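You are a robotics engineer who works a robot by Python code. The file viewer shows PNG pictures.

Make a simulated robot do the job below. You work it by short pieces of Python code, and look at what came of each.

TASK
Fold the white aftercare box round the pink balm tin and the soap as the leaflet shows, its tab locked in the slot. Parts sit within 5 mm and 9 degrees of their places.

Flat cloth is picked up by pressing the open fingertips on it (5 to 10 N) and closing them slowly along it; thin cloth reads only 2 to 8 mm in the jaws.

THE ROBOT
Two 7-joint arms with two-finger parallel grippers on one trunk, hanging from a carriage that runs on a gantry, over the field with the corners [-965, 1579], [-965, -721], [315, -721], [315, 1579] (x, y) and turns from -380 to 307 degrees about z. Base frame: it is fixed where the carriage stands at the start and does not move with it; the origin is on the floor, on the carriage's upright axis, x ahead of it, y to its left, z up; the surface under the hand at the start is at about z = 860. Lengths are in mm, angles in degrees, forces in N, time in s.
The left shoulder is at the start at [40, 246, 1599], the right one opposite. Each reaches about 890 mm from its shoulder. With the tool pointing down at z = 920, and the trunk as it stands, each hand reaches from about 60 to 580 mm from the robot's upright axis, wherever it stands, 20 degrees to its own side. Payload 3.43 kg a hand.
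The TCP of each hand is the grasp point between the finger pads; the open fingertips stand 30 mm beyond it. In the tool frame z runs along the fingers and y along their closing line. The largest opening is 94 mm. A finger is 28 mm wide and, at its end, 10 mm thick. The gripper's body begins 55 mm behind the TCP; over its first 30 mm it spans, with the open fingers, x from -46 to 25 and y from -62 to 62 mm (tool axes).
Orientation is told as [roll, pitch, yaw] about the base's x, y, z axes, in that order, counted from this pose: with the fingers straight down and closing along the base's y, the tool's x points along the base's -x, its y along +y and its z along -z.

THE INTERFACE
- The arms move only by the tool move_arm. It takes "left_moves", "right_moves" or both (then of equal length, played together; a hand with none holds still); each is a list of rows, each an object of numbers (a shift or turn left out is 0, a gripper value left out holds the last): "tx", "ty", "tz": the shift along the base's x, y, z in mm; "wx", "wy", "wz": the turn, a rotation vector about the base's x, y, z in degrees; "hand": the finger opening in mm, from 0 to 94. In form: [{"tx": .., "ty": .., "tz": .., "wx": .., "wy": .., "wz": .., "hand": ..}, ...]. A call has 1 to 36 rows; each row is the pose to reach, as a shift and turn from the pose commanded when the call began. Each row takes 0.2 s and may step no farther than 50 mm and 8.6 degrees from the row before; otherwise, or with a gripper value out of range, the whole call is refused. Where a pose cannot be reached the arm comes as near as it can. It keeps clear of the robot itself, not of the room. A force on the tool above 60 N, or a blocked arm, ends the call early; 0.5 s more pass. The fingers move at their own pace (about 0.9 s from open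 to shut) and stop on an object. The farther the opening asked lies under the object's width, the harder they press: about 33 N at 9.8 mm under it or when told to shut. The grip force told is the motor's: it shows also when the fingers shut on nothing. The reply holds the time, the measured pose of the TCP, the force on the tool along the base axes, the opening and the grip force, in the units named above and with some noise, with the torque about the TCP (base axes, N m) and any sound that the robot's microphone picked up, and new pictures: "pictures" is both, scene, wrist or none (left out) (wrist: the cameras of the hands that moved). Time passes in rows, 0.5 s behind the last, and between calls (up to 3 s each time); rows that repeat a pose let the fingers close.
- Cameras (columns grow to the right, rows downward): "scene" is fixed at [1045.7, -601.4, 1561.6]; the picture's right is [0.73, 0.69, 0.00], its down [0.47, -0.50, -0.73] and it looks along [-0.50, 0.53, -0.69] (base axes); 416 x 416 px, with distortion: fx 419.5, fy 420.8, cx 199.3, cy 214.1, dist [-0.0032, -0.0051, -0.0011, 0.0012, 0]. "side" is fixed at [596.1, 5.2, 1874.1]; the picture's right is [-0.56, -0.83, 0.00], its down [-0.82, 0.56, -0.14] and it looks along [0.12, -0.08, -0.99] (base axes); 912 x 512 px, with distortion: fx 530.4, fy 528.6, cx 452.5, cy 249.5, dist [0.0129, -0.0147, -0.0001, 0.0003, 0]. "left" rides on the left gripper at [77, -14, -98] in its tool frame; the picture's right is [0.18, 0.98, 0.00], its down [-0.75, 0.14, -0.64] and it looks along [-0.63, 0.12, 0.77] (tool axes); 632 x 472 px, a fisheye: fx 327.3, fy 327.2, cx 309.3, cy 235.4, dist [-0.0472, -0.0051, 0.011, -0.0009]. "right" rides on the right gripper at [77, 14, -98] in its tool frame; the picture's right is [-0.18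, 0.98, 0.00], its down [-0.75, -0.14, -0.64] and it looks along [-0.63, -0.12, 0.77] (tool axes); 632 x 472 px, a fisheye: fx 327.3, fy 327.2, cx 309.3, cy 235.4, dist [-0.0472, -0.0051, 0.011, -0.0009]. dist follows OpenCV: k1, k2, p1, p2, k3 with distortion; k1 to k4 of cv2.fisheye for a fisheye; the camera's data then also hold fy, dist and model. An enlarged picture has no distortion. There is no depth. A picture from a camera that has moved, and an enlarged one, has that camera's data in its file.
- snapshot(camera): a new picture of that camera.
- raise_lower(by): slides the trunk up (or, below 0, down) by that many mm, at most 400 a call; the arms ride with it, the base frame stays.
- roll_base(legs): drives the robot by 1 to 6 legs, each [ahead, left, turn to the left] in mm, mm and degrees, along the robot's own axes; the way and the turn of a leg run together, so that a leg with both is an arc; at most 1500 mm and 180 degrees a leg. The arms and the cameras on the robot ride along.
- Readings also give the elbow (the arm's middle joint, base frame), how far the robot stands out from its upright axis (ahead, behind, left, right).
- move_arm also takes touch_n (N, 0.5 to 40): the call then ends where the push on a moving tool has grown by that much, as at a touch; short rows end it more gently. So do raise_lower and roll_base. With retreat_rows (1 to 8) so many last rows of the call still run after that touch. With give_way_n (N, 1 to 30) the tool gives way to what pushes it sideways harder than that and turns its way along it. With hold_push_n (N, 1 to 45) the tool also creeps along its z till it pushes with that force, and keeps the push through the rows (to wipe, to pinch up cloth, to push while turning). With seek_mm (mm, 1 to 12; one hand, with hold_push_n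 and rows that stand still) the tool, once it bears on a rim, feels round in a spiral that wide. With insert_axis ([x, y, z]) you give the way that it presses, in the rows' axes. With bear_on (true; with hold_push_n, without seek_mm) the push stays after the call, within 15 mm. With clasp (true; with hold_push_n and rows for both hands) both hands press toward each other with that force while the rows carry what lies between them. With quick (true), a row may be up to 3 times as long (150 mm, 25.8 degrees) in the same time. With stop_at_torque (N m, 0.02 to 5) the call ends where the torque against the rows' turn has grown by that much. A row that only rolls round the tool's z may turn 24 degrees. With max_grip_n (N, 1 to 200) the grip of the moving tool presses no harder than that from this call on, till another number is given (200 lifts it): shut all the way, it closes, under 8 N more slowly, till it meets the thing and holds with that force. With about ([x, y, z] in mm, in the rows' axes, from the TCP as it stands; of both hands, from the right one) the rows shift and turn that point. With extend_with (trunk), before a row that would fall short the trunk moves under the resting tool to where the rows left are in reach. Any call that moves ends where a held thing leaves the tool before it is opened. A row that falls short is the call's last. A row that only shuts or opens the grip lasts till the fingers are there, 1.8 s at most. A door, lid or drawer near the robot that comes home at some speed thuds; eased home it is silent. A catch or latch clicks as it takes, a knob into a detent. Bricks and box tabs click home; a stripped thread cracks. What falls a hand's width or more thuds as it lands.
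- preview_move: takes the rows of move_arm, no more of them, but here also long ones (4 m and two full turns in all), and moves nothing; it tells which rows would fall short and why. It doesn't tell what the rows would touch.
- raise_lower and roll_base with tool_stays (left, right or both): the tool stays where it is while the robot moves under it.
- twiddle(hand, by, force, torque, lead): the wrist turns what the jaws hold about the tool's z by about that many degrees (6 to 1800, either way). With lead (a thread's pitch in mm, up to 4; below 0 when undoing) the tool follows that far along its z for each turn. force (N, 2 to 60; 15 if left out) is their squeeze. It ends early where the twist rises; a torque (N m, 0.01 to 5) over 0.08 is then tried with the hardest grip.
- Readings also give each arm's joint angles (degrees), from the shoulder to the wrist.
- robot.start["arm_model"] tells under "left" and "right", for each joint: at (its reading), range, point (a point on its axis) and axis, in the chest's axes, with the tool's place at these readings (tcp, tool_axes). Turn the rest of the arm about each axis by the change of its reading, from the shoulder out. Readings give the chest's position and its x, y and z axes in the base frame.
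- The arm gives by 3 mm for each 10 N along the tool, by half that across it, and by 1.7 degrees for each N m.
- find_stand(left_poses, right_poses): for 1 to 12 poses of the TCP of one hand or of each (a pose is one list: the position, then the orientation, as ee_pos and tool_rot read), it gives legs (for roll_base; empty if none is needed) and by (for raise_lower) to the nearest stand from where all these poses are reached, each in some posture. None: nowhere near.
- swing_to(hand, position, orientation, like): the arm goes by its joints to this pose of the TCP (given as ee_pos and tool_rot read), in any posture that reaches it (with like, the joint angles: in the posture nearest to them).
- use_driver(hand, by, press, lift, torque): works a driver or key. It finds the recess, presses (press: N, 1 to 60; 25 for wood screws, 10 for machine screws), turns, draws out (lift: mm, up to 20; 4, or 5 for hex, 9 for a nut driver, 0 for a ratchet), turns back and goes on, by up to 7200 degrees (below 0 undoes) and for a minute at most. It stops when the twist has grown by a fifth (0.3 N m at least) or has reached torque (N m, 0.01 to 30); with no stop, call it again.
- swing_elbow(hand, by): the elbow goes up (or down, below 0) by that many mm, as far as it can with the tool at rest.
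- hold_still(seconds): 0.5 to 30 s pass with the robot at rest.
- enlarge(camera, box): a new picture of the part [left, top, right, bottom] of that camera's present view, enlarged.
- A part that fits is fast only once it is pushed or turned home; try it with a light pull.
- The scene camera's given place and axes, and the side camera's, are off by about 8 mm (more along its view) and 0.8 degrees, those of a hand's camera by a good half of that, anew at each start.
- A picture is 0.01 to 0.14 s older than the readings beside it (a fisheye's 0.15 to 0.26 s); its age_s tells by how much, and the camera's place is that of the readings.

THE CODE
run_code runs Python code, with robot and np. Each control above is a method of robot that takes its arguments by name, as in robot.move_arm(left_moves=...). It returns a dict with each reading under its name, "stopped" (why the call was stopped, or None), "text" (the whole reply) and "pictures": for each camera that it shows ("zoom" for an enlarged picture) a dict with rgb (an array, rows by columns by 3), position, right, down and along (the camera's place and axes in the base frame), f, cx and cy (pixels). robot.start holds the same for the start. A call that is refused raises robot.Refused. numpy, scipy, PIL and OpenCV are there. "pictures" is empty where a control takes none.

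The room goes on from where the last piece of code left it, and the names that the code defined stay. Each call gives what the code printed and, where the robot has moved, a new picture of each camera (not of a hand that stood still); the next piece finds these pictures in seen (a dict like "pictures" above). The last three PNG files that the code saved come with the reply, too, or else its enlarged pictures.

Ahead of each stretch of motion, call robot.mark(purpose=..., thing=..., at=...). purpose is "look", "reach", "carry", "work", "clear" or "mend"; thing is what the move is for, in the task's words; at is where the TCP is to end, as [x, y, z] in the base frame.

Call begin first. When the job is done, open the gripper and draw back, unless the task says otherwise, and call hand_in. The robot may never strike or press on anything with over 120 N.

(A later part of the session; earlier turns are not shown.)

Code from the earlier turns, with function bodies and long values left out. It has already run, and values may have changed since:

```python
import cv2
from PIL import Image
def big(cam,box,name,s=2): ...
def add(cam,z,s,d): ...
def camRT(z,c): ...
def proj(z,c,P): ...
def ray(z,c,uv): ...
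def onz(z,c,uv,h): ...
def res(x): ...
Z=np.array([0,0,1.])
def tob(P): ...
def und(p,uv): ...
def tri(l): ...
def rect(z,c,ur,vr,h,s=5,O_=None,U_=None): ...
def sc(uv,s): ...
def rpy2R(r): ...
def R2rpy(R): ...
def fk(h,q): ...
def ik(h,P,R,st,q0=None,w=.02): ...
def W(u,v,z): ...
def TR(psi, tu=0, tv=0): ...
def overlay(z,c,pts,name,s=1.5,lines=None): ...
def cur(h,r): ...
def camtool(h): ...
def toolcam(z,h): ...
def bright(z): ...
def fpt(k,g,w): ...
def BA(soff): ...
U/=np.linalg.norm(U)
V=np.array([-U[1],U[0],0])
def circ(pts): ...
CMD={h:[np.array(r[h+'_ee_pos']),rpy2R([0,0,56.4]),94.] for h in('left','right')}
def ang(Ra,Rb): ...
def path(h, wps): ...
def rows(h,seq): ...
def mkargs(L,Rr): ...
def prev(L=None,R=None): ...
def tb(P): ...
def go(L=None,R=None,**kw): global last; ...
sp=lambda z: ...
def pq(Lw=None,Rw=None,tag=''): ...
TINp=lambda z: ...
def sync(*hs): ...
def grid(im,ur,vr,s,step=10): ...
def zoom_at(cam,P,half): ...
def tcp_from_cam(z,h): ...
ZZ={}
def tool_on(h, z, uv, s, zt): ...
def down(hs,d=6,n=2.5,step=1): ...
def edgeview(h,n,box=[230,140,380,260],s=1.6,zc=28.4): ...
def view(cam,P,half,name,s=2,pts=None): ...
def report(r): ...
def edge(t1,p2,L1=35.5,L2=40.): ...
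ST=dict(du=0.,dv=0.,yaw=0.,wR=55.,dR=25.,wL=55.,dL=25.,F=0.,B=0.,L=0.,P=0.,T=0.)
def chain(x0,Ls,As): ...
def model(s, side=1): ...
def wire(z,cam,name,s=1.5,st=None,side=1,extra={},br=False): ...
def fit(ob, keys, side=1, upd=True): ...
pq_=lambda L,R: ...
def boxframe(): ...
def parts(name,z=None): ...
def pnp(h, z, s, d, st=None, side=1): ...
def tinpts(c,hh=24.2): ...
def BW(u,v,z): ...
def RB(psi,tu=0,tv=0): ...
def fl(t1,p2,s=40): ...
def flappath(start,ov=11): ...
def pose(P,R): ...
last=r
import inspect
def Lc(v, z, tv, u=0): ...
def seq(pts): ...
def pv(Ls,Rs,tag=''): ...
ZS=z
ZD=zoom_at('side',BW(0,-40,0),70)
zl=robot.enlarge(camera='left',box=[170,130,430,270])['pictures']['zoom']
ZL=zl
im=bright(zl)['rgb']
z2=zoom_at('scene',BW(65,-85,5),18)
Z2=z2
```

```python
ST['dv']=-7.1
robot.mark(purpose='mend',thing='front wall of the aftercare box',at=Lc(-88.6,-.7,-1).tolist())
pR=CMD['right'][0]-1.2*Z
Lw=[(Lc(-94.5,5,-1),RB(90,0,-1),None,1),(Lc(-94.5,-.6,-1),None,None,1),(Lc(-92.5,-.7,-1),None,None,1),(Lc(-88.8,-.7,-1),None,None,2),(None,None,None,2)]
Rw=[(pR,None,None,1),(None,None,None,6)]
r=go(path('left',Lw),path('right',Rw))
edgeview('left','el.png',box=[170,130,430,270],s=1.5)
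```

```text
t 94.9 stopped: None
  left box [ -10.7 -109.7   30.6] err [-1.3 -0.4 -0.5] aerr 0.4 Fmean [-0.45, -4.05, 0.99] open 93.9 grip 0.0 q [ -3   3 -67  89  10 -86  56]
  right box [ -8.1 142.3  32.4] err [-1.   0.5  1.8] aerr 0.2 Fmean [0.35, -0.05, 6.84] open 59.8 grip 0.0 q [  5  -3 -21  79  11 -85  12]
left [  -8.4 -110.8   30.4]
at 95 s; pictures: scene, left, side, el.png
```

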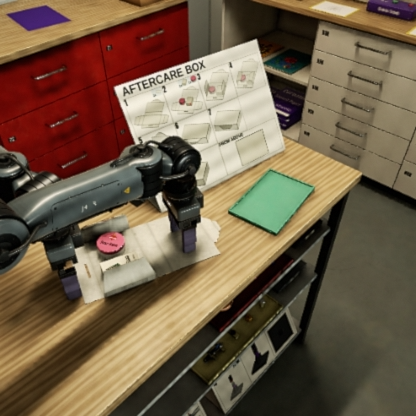

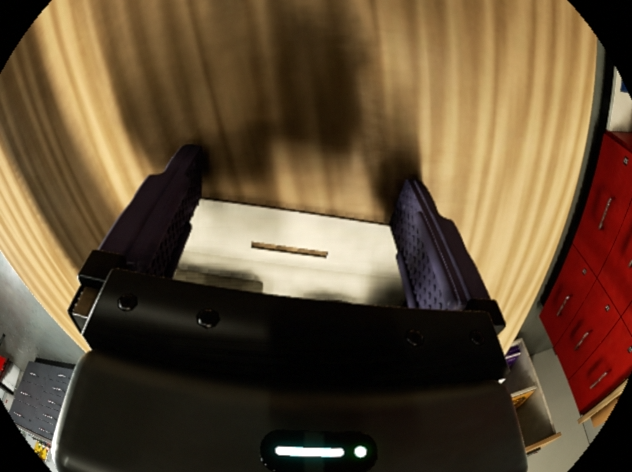

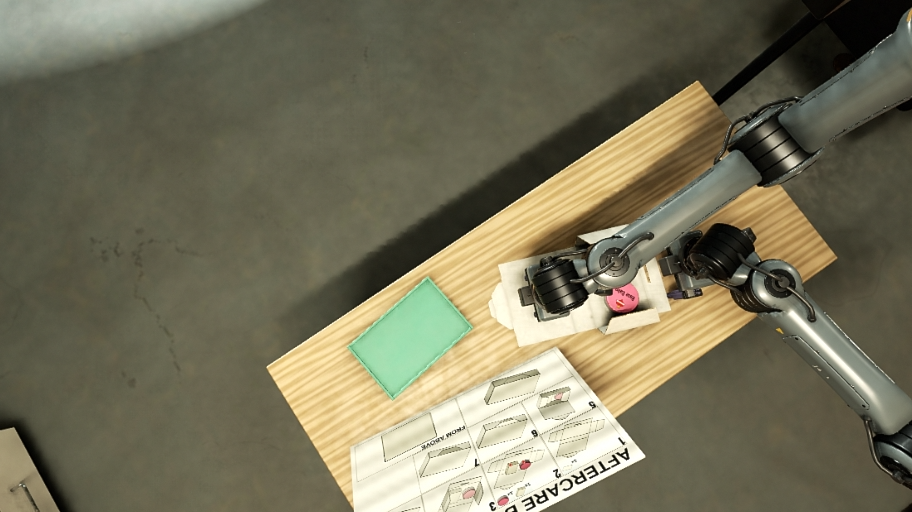

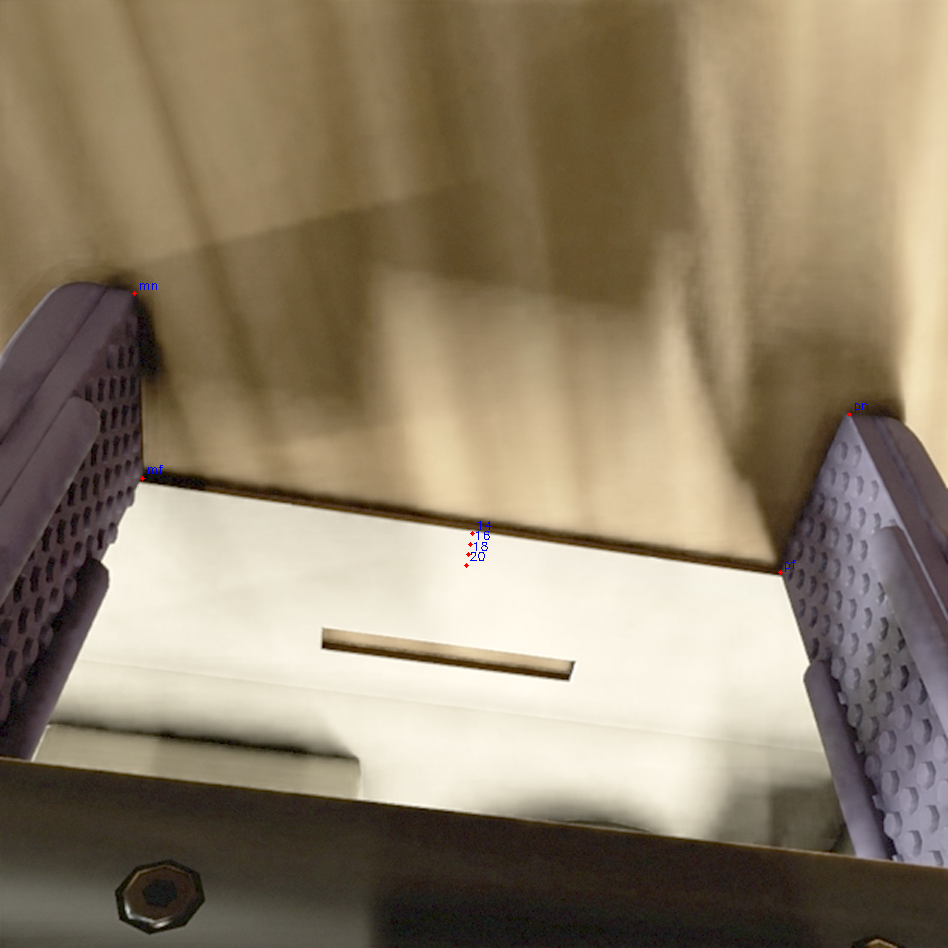

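```python
robot.mark(purpose='work',thing='front wall of the aftercare box',at=Lc(-46.6,24.1,10).tolist())
def arcF(th,r): a=np.radians(th); return (-55-r*np.cos(a)-.95*np.sin(a), .25+r*np.sin(a)-.95*np.cos(a))
Lw=[(Lc(*arcF(th,r),tv),RB(90,0,tv),None,1) for th,r,tv in [(3,33.7,-1),(7,33.6,-1),(12,33.5,-1),(18,33.5,-1),(25,33.4,0),(32,33.3,0),(39,33,1)]]
pq(Lw,None)
r=go(path('left',Lw))
z=zoom_at('scene',BW(0,-60,20),45); ZS=z; wire(z,'scene','sc.png',1.5,st=dict(ST,F=40))
```

```text
| every row is in reach
t 96.7 stopped: None
  left box [  -8.6 -101.7   51.9] err [0.9 1.2 0.3] aerr 0.3 F [-0.84, -0.87, -0.1] open 93.9 grip 0.1 q [ -1   4 -70  93  11 -89  58]
  right box [ -6.1 144.7  33. ] err [0.9 2.8 2.4] aerr 0.1 F [0.89, 0.46, 6.1] open 59.8 grip 0.1 q [  5  -3 -21  79  11 -85  12]
at 97 s; pictures: scene, left, side, sc.png
```

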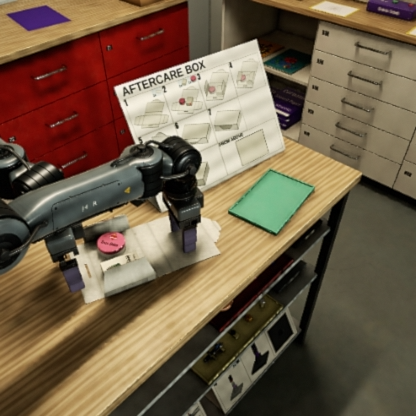

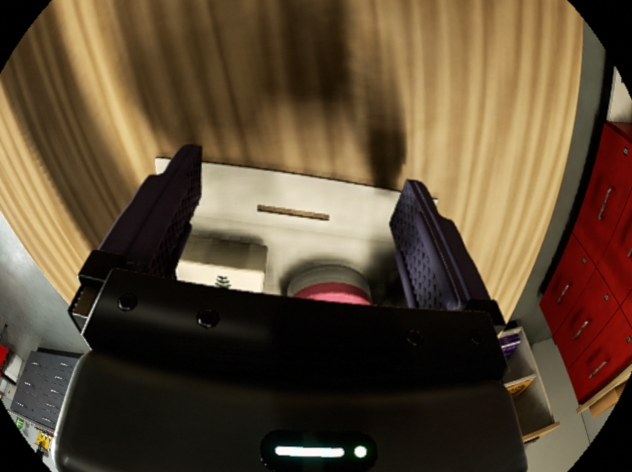

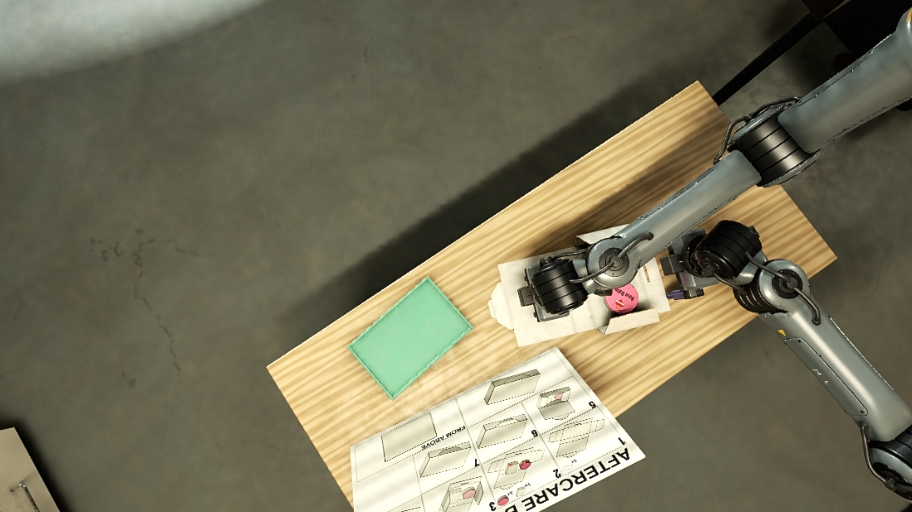

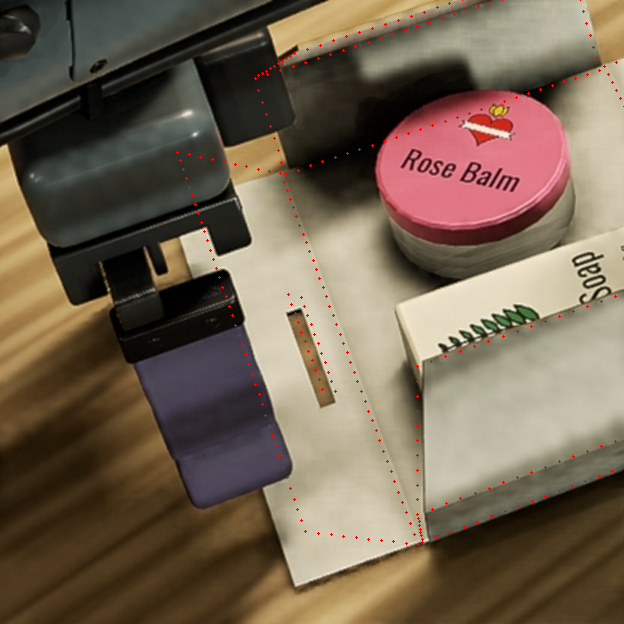

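```python
Z2=zoom_at('scene',BW(65,-75,5),18); wire(Z2,'scene','sc.png',2)
ZL=robot.enlarge(camera='left',box=[140,110,450,270])['pictures']['zoom']; wire(ZL,'left','wl.png',2,br=True)
print(tb(tcp_from_cam(ZL,'left')[0]))
zr=robot.snapshot(camera='right')['pictures']['right']; print(tb(tcp_from_cam(zr,'right')[0]))
wire(zr,'right','wr.png',1.6)
```

```text
[  -7.6 -102.3   52.2]
[ -7.7 145.   33.2]
at 97 s; pictures: sc.png, wl.png, wr.png
```

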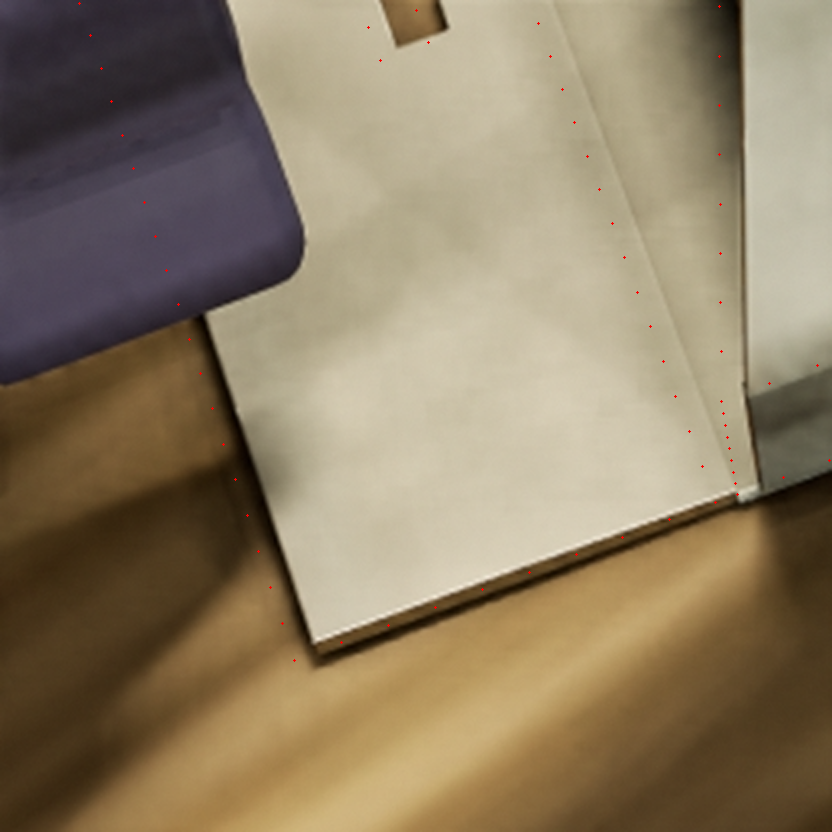

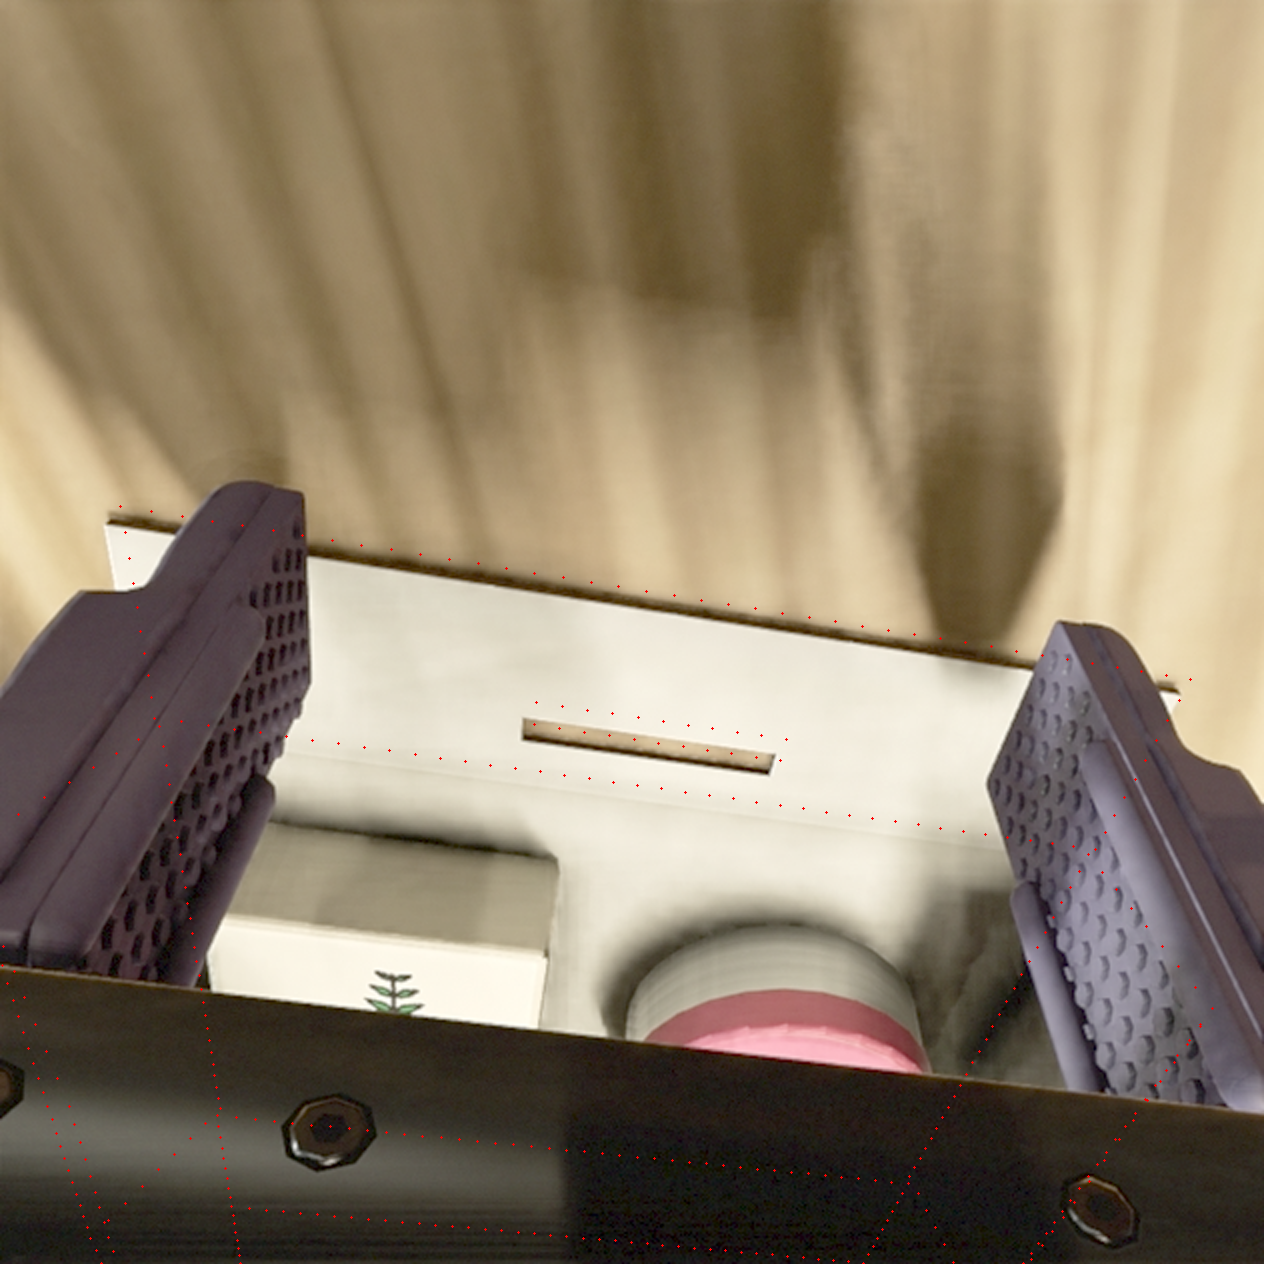

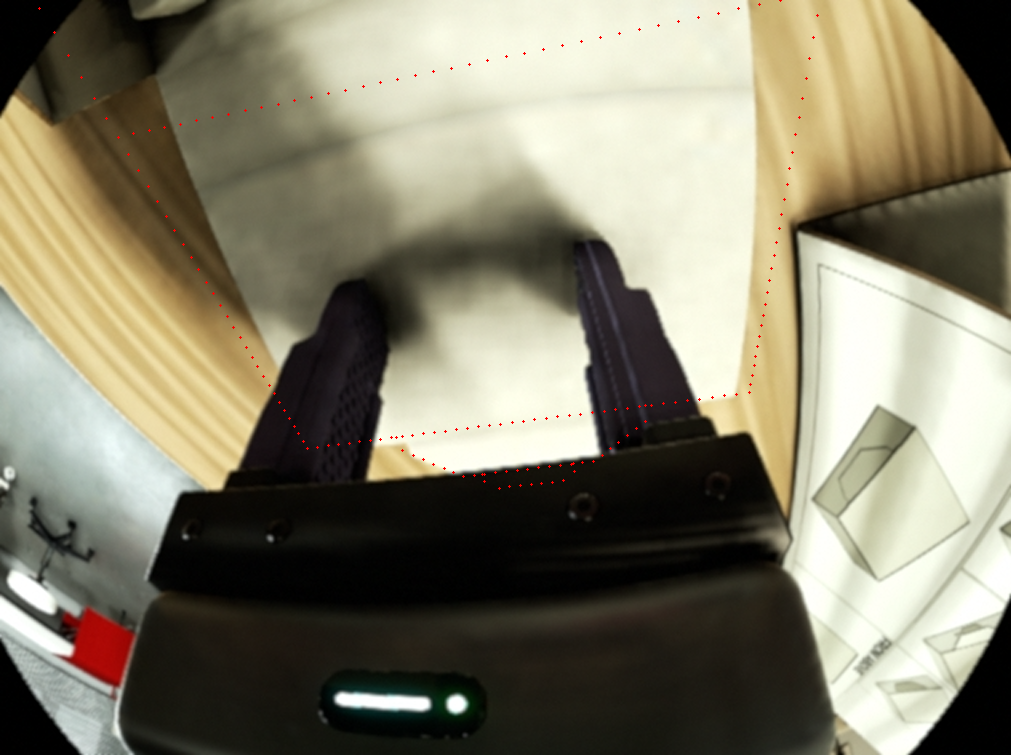

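```python
o=fit([('scene',Z2,2,{'FR':(313,640),'SRo':(398,46)})],['du','dv'],upd=False)
for uv in [(310,555),(670,612),(1030,668)]: print(tool_on('left',ZL,uv,2,50.5))
ST['dv']=-5.4
robot.mark(purpose='mend',thing='front wall of the aftercare box',at=Lc(*arcF(45,32),10).tolist())
pR=CMD['right'][0]-2.6*Z
Lw=[(Lc(-91,15,-1),RB(90,0,-1),None,1),(Lc(-95,5,-1),None,None,1),(Lc(-95,-1,-1),None,None,1),(Lc(-93,-1.6,-1),None,None,1),(Lc(-89.3,-1.6,-1),None,None,2),(None,None,None,2)]
Rw=[(pR,None,None,2),(None,None,None,6)]
r=go(path('left',Lw),path('right',Rw))
edgeview('left','el.png',box=[170,130,430,270],s=1.2)
Z2=zoom_at('scene',BW(65,-75,5),18); wire(Z2,'scene','sc.png',1.6)
```

```text
{'du': -11.6, 'dv': -5.2} rms mm 0.16
[ -5.5 -52.6  50.5]
[-5.3 -0.4 50.5]
[-4.9 55.8 50.5]
t 98.4 stopped: None
  left box [  -9.5 -111.2   30.8] err [-0.  -3.   0.6] aerr 0.1 Fmean [-0.3, -6.0, 3.83] open 93.8 grip 0.0 q [ -3   3 -67  89  10 -86  56]
  right box [ -6.1 144.7  32.9] err [0.9 2.8 4.9] aerr 0.2 Fmean [1.14, 0.79, 10.76] open 59.8 grip 0.2 q [  5  -3 -22  79  11 -84  12]
left [  -8.2 -110.7   30.4]
at 98 s; pictures: scene, left, side, el.png, sc.png
```

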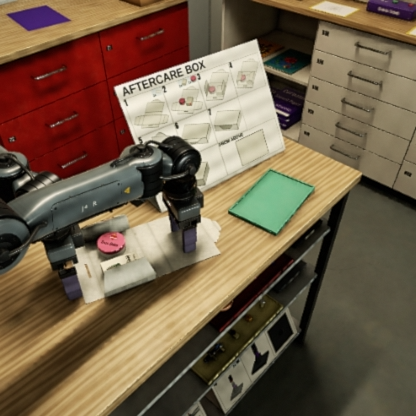

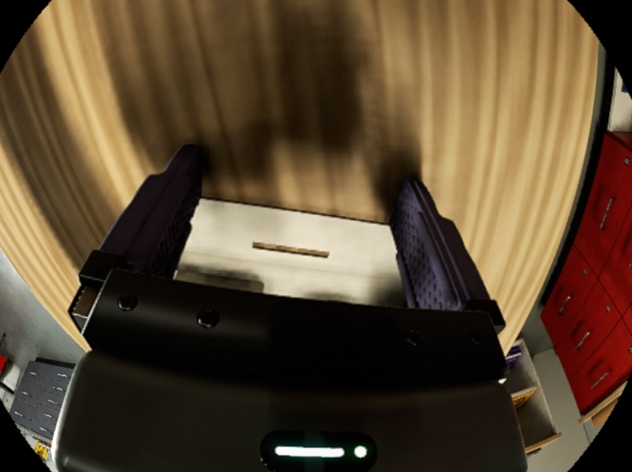

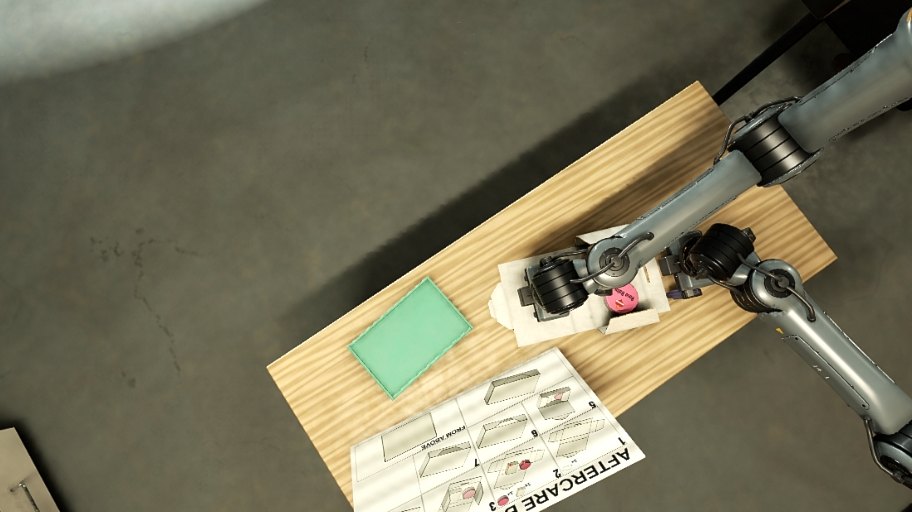

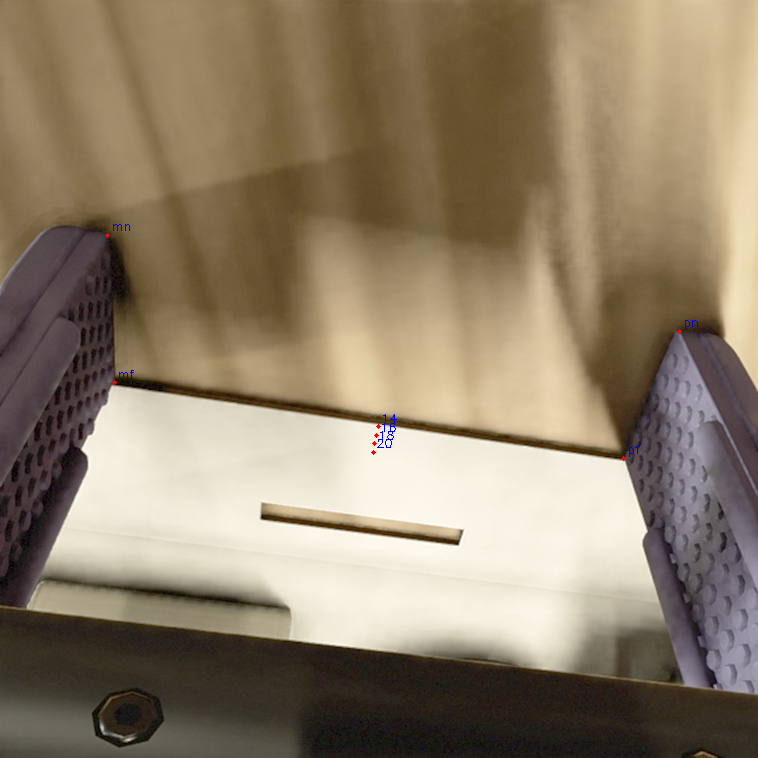

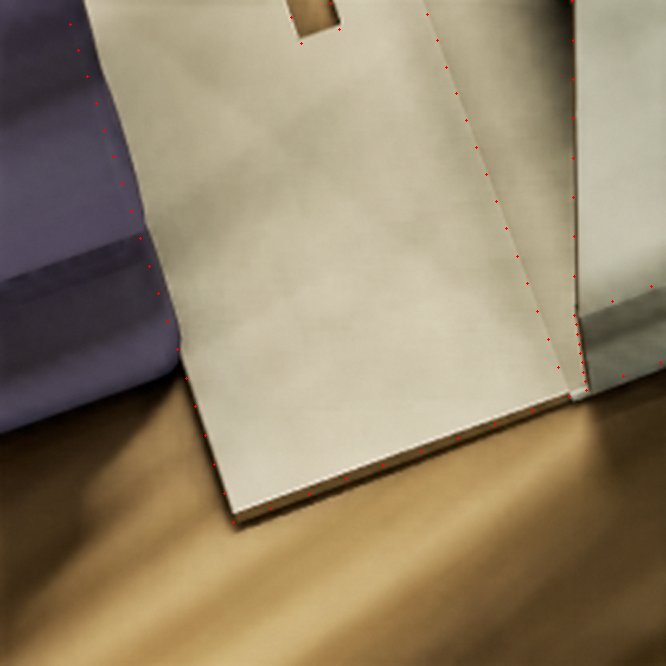

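```python
robot.mark(purpose='work',thing='front wall of the aftercare box',at=Lc(*arcF(46,31.8),9).tolist())
Lw=[(Lc(*arcF(th,r),tv),RB(90,0,tv),None,1) for th,r,tv in [(1.5,33.7,-1),(6,33.1,-1),(12,32.6,-.5),(20,32.3,1),(29,32,3.5),(38,31.8,6),(46,31.8,8)]]
Rw=[(CMD['right'][0]-2*Z,None,None,1),(None,None,None,6)]
pq(Lw,Rw)
r=go(path('left',Lw),path('right',Rw))
z=zoom_at('scene',BW(0,-60,20),45); ZS=z; wire(z,'scene','sc.png',1.5,st=dict(ST,F=46))
```

```text
| every row is in reach
t 100.3 stopped: None
  left box [-10.9 -99.2  50.7] err [-1.4  2.2 -1. ] aerr 0.3 F [-0.34, -0.24, 0.3] open 93.9 grip 0.1 q [  6   7 -80  94  16 -86  64]
  right box [ -7.9 145.3  31.5] err [-0.8  3.5  5.5] aerr 0.1 F [1.61, -1.09, 15.3] open 59.8 grip 0.4 q [  5  -3 -21  79  11 -84  12]
at 100 s; pictures: scene, left, side, sc.png
```

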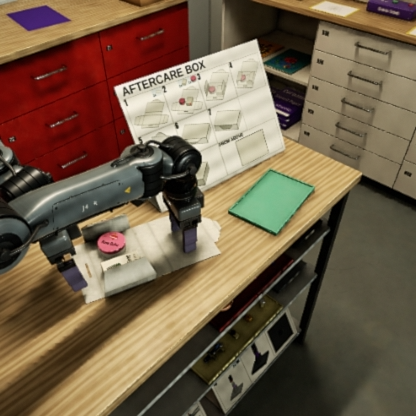

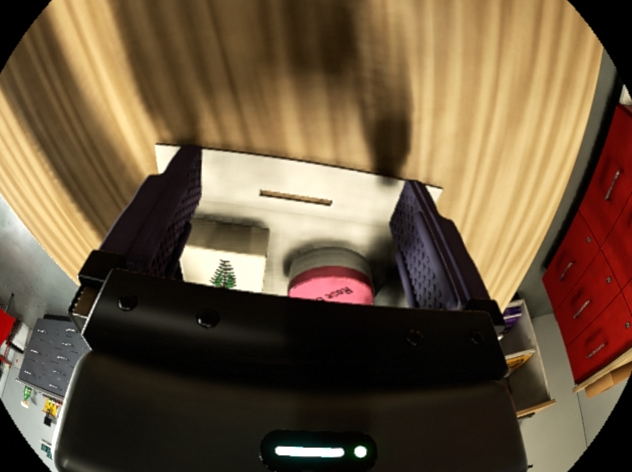

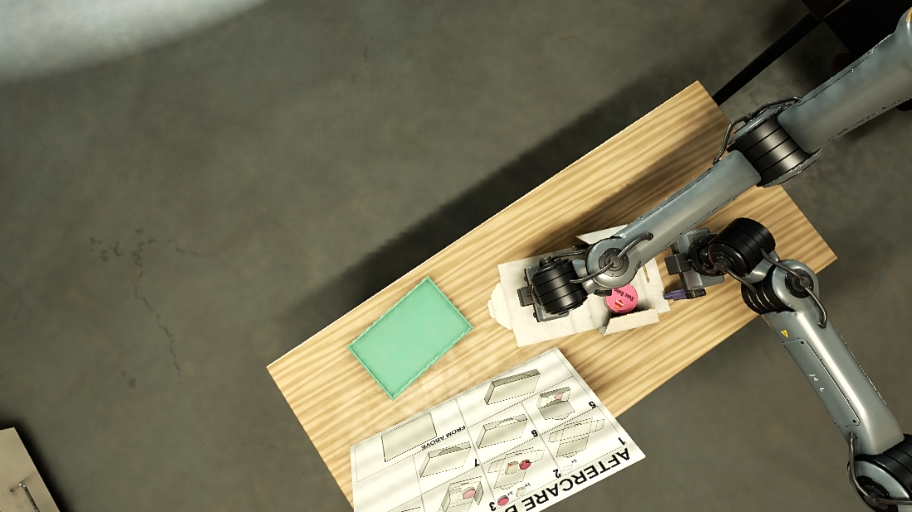

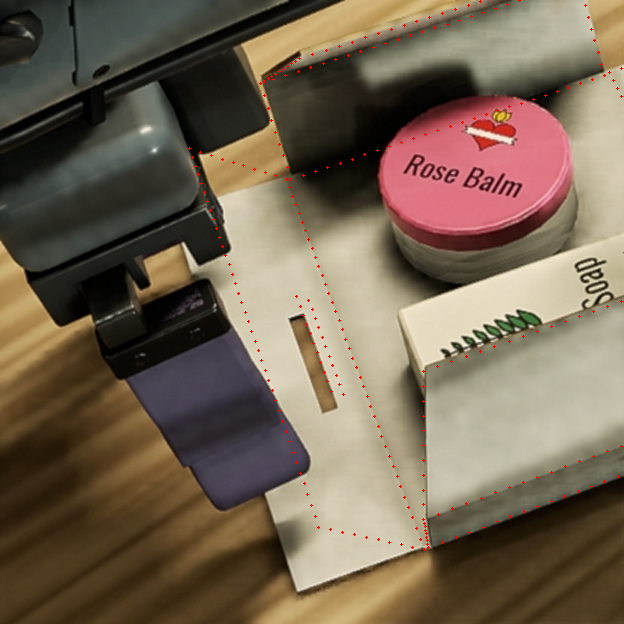

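```python
Z2=zoom_at('scene',BW(65,-75,5),18); wire(Z2,'scene','sc.png',2)
Z3=zoom_at('scene',BW(30,215,0),22); wire(Z3,'scene','sc2.png',2)
za=robot.enlarge(camera='left',box=[140,125,240,225])['pictures']['zoom']; zb=robot.enlarge(camera='left',box=[365,160,465,260])['pictures']['zoom']
Image.fromarray(np.hstack([bright(za)['rgb'],bright(zb)['rgb']])).save('tips.png')
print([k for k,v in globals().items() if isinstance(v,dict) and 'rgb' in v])
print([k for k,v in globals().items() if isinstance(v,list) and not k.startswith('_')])
```

```text
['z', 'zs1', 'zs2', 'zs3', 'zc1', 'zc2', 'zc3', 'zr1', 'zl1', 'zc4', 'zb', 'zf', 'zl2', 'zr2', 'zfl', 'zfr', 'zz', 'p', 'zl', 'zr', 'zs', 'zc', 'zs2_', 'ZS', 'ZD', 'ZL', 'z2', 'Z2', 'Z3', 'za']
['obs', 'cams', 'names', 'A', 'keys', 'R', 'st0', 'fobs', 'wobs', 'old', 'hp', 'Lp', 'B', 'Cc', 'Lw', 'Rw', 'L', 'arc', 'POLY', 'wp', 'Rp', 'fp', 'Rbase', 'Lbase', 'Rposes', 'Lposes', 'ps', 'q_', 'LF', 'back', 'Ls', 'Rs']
at 100 s; pictures: sc.png, sc2.png, tips.png
```

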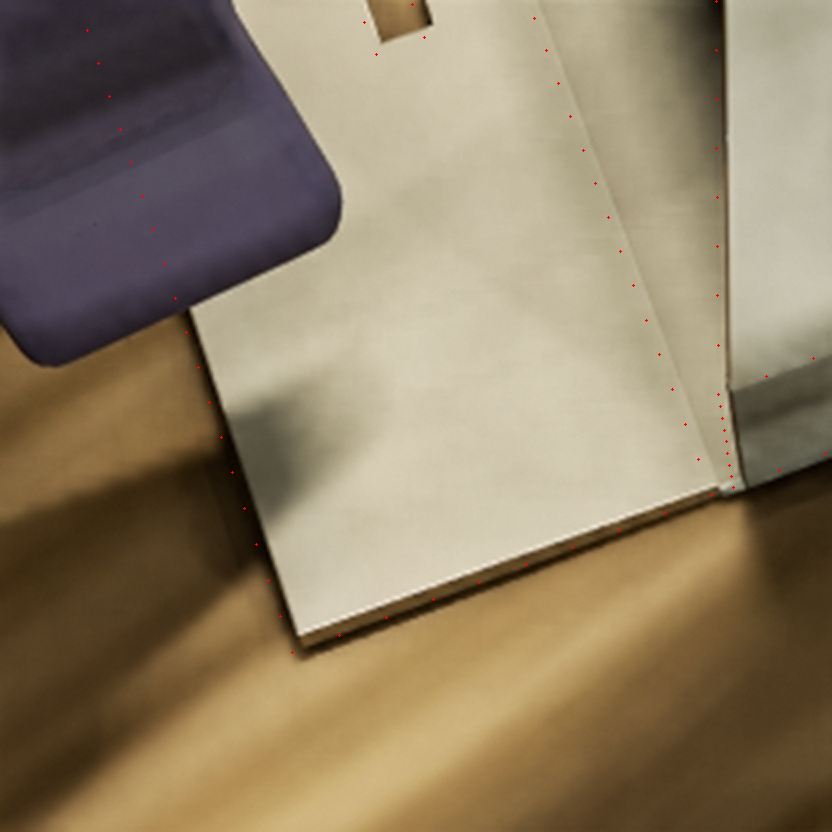

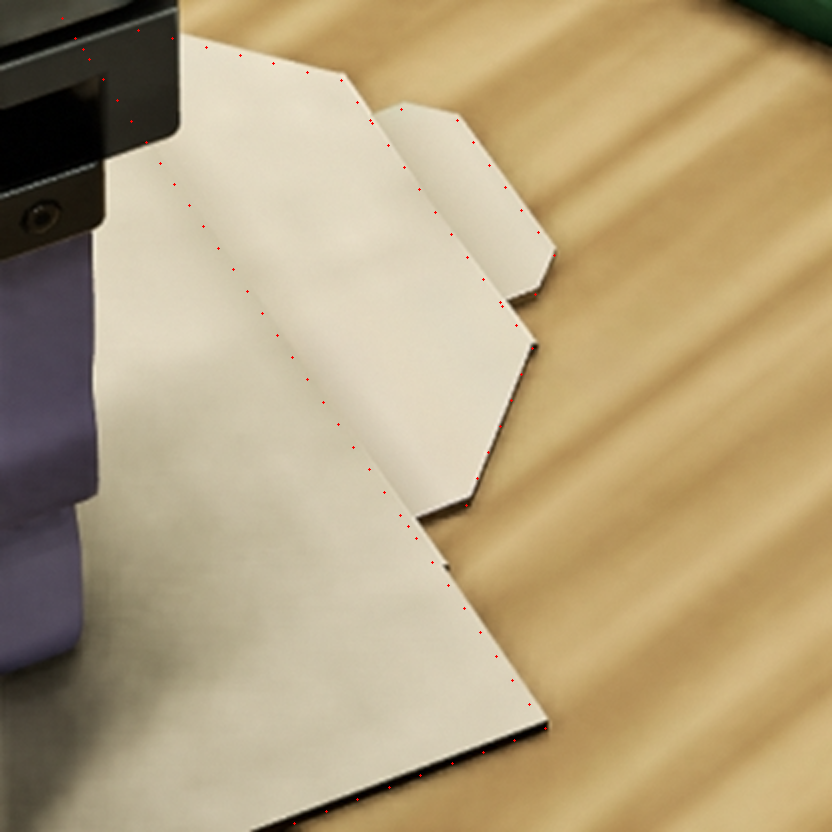

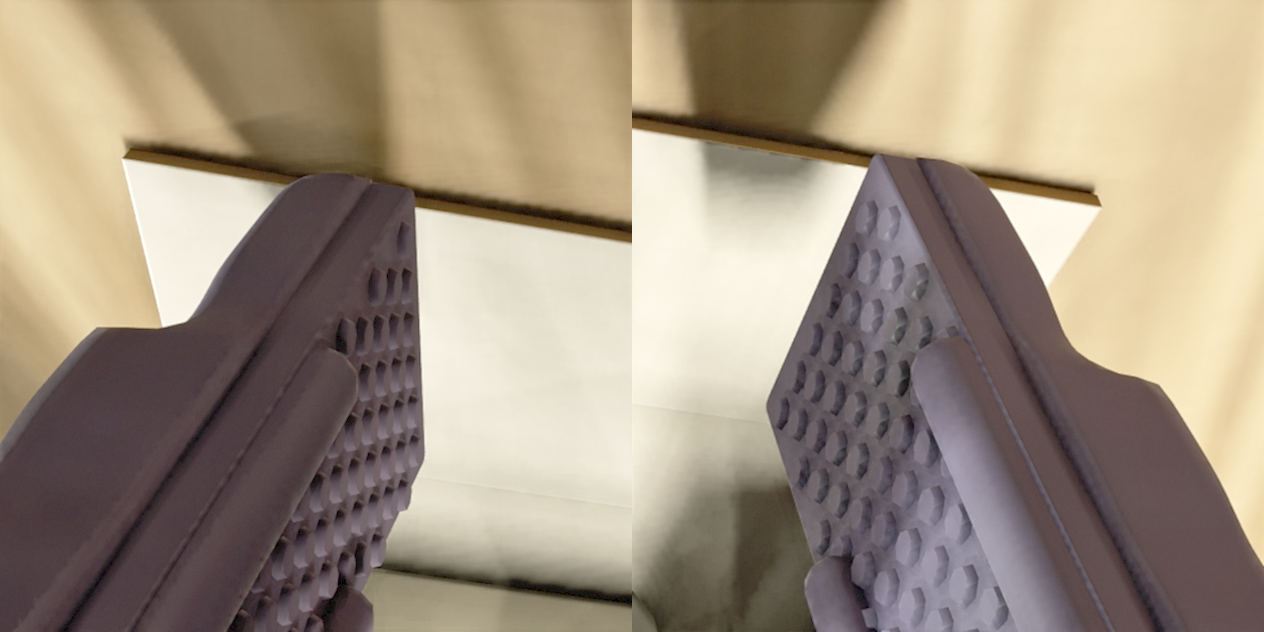

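```python
def show(n):
    v=globals()[n]; print('==',n,len(v))
    for w in v[:16]:
        try:
            if isinstance(w[0],np.ndarray) and w[0].shape==(3,):
                Rm=w[1]; print('  ',np.round(tb(w[0]),1), None if Rm is None else np.round(np.array([U,V,Z])@Rm[:,2],3), None if Rm is None else np.round(np.array([U,V,Z])@Rm[:,0],2),w[2:])
            else: print('  ',str(w)[:100])
        except Exception as e: print('  ',str(w)[:100])
for n in ['hp','Lp','wp','Rp','fp','L','R','LF','back','ps']: show(n)
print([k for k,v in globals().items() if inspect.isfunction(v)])
```

```text
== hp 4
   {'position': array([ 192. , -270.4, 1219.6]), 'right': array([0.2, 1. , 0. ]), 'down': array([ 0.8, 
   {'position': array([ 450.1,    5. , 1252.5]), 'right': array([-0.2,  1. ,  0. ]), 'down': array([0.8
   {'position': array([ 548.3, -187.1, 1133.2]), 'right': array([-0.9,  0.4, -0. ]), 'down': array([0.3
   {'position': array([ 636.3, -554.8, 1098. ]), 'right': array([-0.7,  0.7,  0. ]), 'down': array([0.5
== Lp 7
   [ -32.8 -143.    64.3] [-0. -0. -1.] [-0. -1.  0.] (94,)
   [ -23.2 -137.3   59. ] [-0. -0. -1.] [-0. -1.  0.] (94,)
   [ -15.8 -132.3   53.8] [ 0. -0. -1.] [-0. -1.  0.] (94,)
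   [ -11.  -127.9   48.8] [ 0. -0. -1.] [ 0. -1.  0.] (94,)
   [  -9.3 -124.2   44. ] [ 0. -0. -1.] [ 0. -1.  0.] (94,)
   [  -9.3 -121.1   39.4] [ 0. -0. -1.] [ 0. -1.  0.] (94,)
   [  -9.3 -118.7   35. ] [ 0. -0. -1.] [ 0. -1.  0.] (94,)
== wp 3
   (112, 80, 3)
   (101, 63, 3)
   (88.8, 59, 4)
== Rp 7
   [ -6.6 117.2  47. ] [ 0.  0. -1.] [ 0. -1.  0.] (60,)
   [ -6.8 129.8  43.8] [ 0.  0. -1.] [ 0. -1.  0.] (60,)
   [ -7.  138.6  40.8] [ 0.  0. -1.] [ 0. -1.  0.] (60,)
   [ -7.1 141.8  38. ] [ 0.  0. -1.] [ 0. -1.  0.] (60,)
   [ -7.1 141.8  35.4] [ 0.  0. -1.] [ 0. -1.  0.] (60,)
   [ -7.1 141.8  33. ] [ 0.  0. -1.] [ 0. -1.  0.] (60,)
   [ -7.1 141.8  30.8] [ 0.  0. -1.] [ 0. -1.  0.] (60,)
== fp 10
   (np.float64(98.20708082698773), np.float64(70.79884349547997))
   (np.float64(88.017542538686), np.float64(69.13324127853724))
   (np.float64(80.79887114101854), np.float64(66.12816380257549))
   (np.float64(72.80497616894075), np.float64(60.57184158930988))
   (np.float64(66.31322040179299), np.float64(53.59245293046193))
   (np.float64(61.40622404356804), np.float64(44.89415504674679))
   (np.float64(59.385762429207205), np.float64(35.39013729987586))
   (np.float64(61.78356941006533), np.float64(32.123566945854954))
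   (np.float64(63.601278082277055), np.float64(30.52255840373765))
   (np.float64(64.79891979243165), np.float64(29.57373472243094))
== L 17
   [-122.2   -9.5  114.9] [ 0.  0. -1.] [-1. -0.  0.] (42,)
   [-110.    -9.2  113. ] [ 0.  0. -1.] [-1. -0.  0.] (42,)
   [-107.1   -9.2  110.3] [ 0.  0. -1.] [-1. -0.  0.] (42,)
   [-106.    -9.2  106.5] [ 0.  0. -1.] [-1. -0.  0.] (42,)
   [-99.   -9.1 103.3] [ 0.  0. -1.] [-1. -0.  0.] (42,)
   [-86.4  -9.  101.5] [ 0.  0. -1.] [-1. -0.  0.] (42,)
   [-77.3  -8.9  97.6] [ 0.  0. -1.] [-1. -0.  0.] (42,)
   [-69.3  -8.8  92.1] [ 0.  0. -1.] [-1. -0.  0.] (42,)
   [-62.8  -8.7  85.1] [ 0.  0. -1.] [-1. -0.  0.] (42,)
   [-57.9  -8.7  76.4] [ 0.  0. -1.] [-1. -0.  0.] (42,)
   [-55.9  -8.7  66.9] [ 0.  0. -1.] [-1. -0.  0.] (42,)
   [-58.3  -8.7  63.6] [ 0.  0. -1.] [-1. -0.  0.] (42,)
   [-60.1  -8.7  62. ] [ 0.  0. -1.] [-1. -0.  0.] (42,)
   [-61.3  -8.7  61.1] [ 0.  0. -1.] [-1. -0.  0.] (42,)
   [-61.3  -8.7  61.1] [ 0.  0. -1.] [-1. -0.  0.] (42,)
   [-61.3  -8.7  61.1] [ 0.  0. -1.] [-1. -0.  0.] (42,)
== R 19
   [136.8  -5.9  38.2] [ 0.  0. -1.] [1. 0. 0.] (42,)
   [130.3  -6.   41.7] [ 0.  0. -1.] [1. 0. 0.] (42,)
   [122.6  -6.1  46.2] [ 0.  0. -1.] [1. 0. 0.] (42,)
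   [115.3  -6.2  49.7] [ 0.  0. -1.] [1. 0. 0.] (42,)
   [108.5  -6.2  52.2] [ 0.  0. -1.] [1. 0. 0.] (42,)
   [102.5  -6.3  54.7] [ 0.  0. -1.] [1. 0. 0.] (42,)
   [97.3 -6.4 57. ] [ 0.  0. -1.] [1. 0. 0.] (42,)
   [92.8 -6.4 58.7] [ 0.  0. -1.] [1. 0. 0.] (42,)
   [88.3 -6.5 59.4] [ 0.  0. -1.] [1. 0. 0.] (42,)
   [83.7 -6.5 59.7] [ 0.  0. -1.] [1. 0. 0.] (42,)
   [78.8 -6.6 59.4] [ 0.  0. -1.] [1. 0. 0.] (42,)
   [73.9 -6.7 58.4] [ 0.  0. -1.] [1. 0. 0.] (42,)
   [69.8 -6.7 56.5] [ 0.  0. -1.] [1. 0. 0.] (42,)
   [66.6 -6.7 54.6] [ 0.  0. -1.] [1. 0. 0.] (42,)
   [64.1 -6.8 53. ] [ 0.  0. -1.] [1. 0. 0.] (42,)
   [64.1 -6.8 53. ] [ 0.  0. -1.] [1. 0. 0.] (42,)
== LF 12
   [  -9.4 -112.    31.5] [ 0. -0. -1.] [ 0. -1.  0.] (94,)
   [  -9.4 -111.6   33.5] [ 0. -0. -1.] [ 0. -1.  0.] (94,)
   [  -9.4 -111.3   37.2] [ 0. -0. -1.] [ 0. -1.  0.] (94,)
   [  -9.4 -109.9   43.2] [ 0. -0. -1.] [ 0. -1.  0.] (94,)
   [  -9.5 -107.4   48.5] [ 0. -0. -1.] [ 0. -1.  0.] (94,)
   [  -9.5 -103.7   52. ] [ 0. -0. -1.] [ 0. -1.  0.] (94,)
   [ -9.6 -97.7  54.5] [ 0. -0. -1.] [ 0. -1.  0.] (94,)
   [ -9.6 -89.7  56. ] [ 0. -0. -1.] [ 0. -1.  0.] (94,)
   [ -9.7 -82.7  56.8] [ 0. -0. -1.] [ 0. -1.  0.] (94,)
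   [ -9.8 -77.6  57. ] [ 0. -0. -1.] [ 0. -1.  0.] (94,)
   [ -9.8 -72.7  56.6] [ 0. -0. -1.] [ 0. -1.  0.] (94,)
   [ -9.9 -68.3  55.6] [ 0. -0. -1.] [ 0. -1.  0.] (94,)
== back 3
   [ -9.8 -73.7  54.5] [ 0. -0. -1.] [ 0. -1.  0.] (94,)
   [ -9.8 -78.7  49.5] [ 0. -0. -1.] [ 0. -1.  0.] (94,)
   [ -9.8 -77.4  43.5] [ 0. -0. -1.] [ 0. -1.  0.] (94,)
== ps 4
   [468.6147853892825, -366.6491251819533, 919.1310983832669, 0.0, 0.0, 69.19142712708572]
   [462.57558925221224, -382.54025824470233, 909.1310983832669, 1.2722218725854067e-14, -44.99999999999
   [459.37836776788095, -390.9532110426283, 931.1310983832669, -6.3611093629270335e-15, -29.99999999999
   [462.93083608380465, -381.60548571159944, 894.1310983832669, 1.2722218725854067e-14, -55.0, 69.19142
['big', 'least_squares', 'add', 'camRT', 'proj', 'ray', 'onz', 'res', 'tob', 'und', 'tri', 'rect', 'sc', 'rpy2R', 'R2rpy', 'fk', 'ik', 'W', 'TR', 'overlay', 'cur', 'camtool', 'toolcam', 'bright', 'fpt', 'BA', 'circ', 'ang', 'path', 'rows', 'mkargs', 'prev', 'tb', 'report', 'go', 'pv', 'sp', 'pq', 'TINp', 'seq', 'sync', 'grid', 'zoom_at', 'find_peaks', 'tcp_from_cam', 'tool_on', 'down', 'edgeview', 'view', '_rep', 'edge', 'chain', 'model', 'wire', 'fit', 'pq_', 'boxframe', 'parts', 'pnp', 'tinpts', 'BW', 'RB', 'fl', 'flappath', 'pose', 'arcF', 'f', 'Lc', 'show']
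at 100 s; pictures: none, as the robot has not moved
```

```python
def Lpad(u,v,z,tu,g=94):
    # TCP for the left (-u) pad's lower edge at (u,z), its middle at v
    a=np.radians(tu); d=np.array([np.sin(a),-np.cos(a)]); y=np.array([np.cos(a),np.sin(a)])
    p=np.array([u,z])-30.8*d+g/2*y
    return BW(p[0],v,p[1]+.7)
robot.mark(purpose='mend',thing='front wall of the aftercare box',at=Lpad(-78.5,-92,-.6,2.2).tolist())
Lw=[(Lpad(-80,-91,13,2.2),RB(90,2.2,1.5),None,2),(Lpad(-84.5,-92,4,2.2),RB(90,2.2,0),None,1),(Lpad(-84.5,-92,-.4,2.2),None,None,1),(Lpad(-82,-92,-.6,2.2),None,None,1),(Lpad(-78.5,-92,-.6,2.2),None,None,2),(None,None,None,2)]
Rw=[(CMD['right'][0]-2.5*Z,None,None,2),(None,None,None,7)]
pq(Lw,Rw)
r=go(path('left',Lw),path('right',Rw))
zb=robot.enlarge(camera='left',box=[340,150,460,270])['pictures']['zoom']; za=robot.enlarge(camera='left',box=[140,120,260,240])['pictures']['zoom']
Image.fromarray(np.hstack([bright(za)['rgb'],bright(zb)['rgb']])).save('tips.png')
ZD=zoom_at('side',BW(-50,-80,0),35); wire(ZD,'side','sd.png',1.2)
```

```text
| every row is in reach
t 102.2 stopped: None
  left box [-43.1 -95.   31.7] err [-0.8  2.7 -1. ] aerr 0.9 Fmean [-3.94, -1.37, 1.49] open 94.1 grip 1.2 q [ -6   7 -62  95   9 -84  52]
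  right box [ -7.9 145.3  31.4] err [-0.8  3.5  7.9] aerr 0.1 Fmean [3.96, -3.63, 23.45] open 59.8 grip 0.3 q [  5  -3 -21  78  11 -84  12]
at 102 s; pictures: scene, left, side, tips.png, sd.png
```

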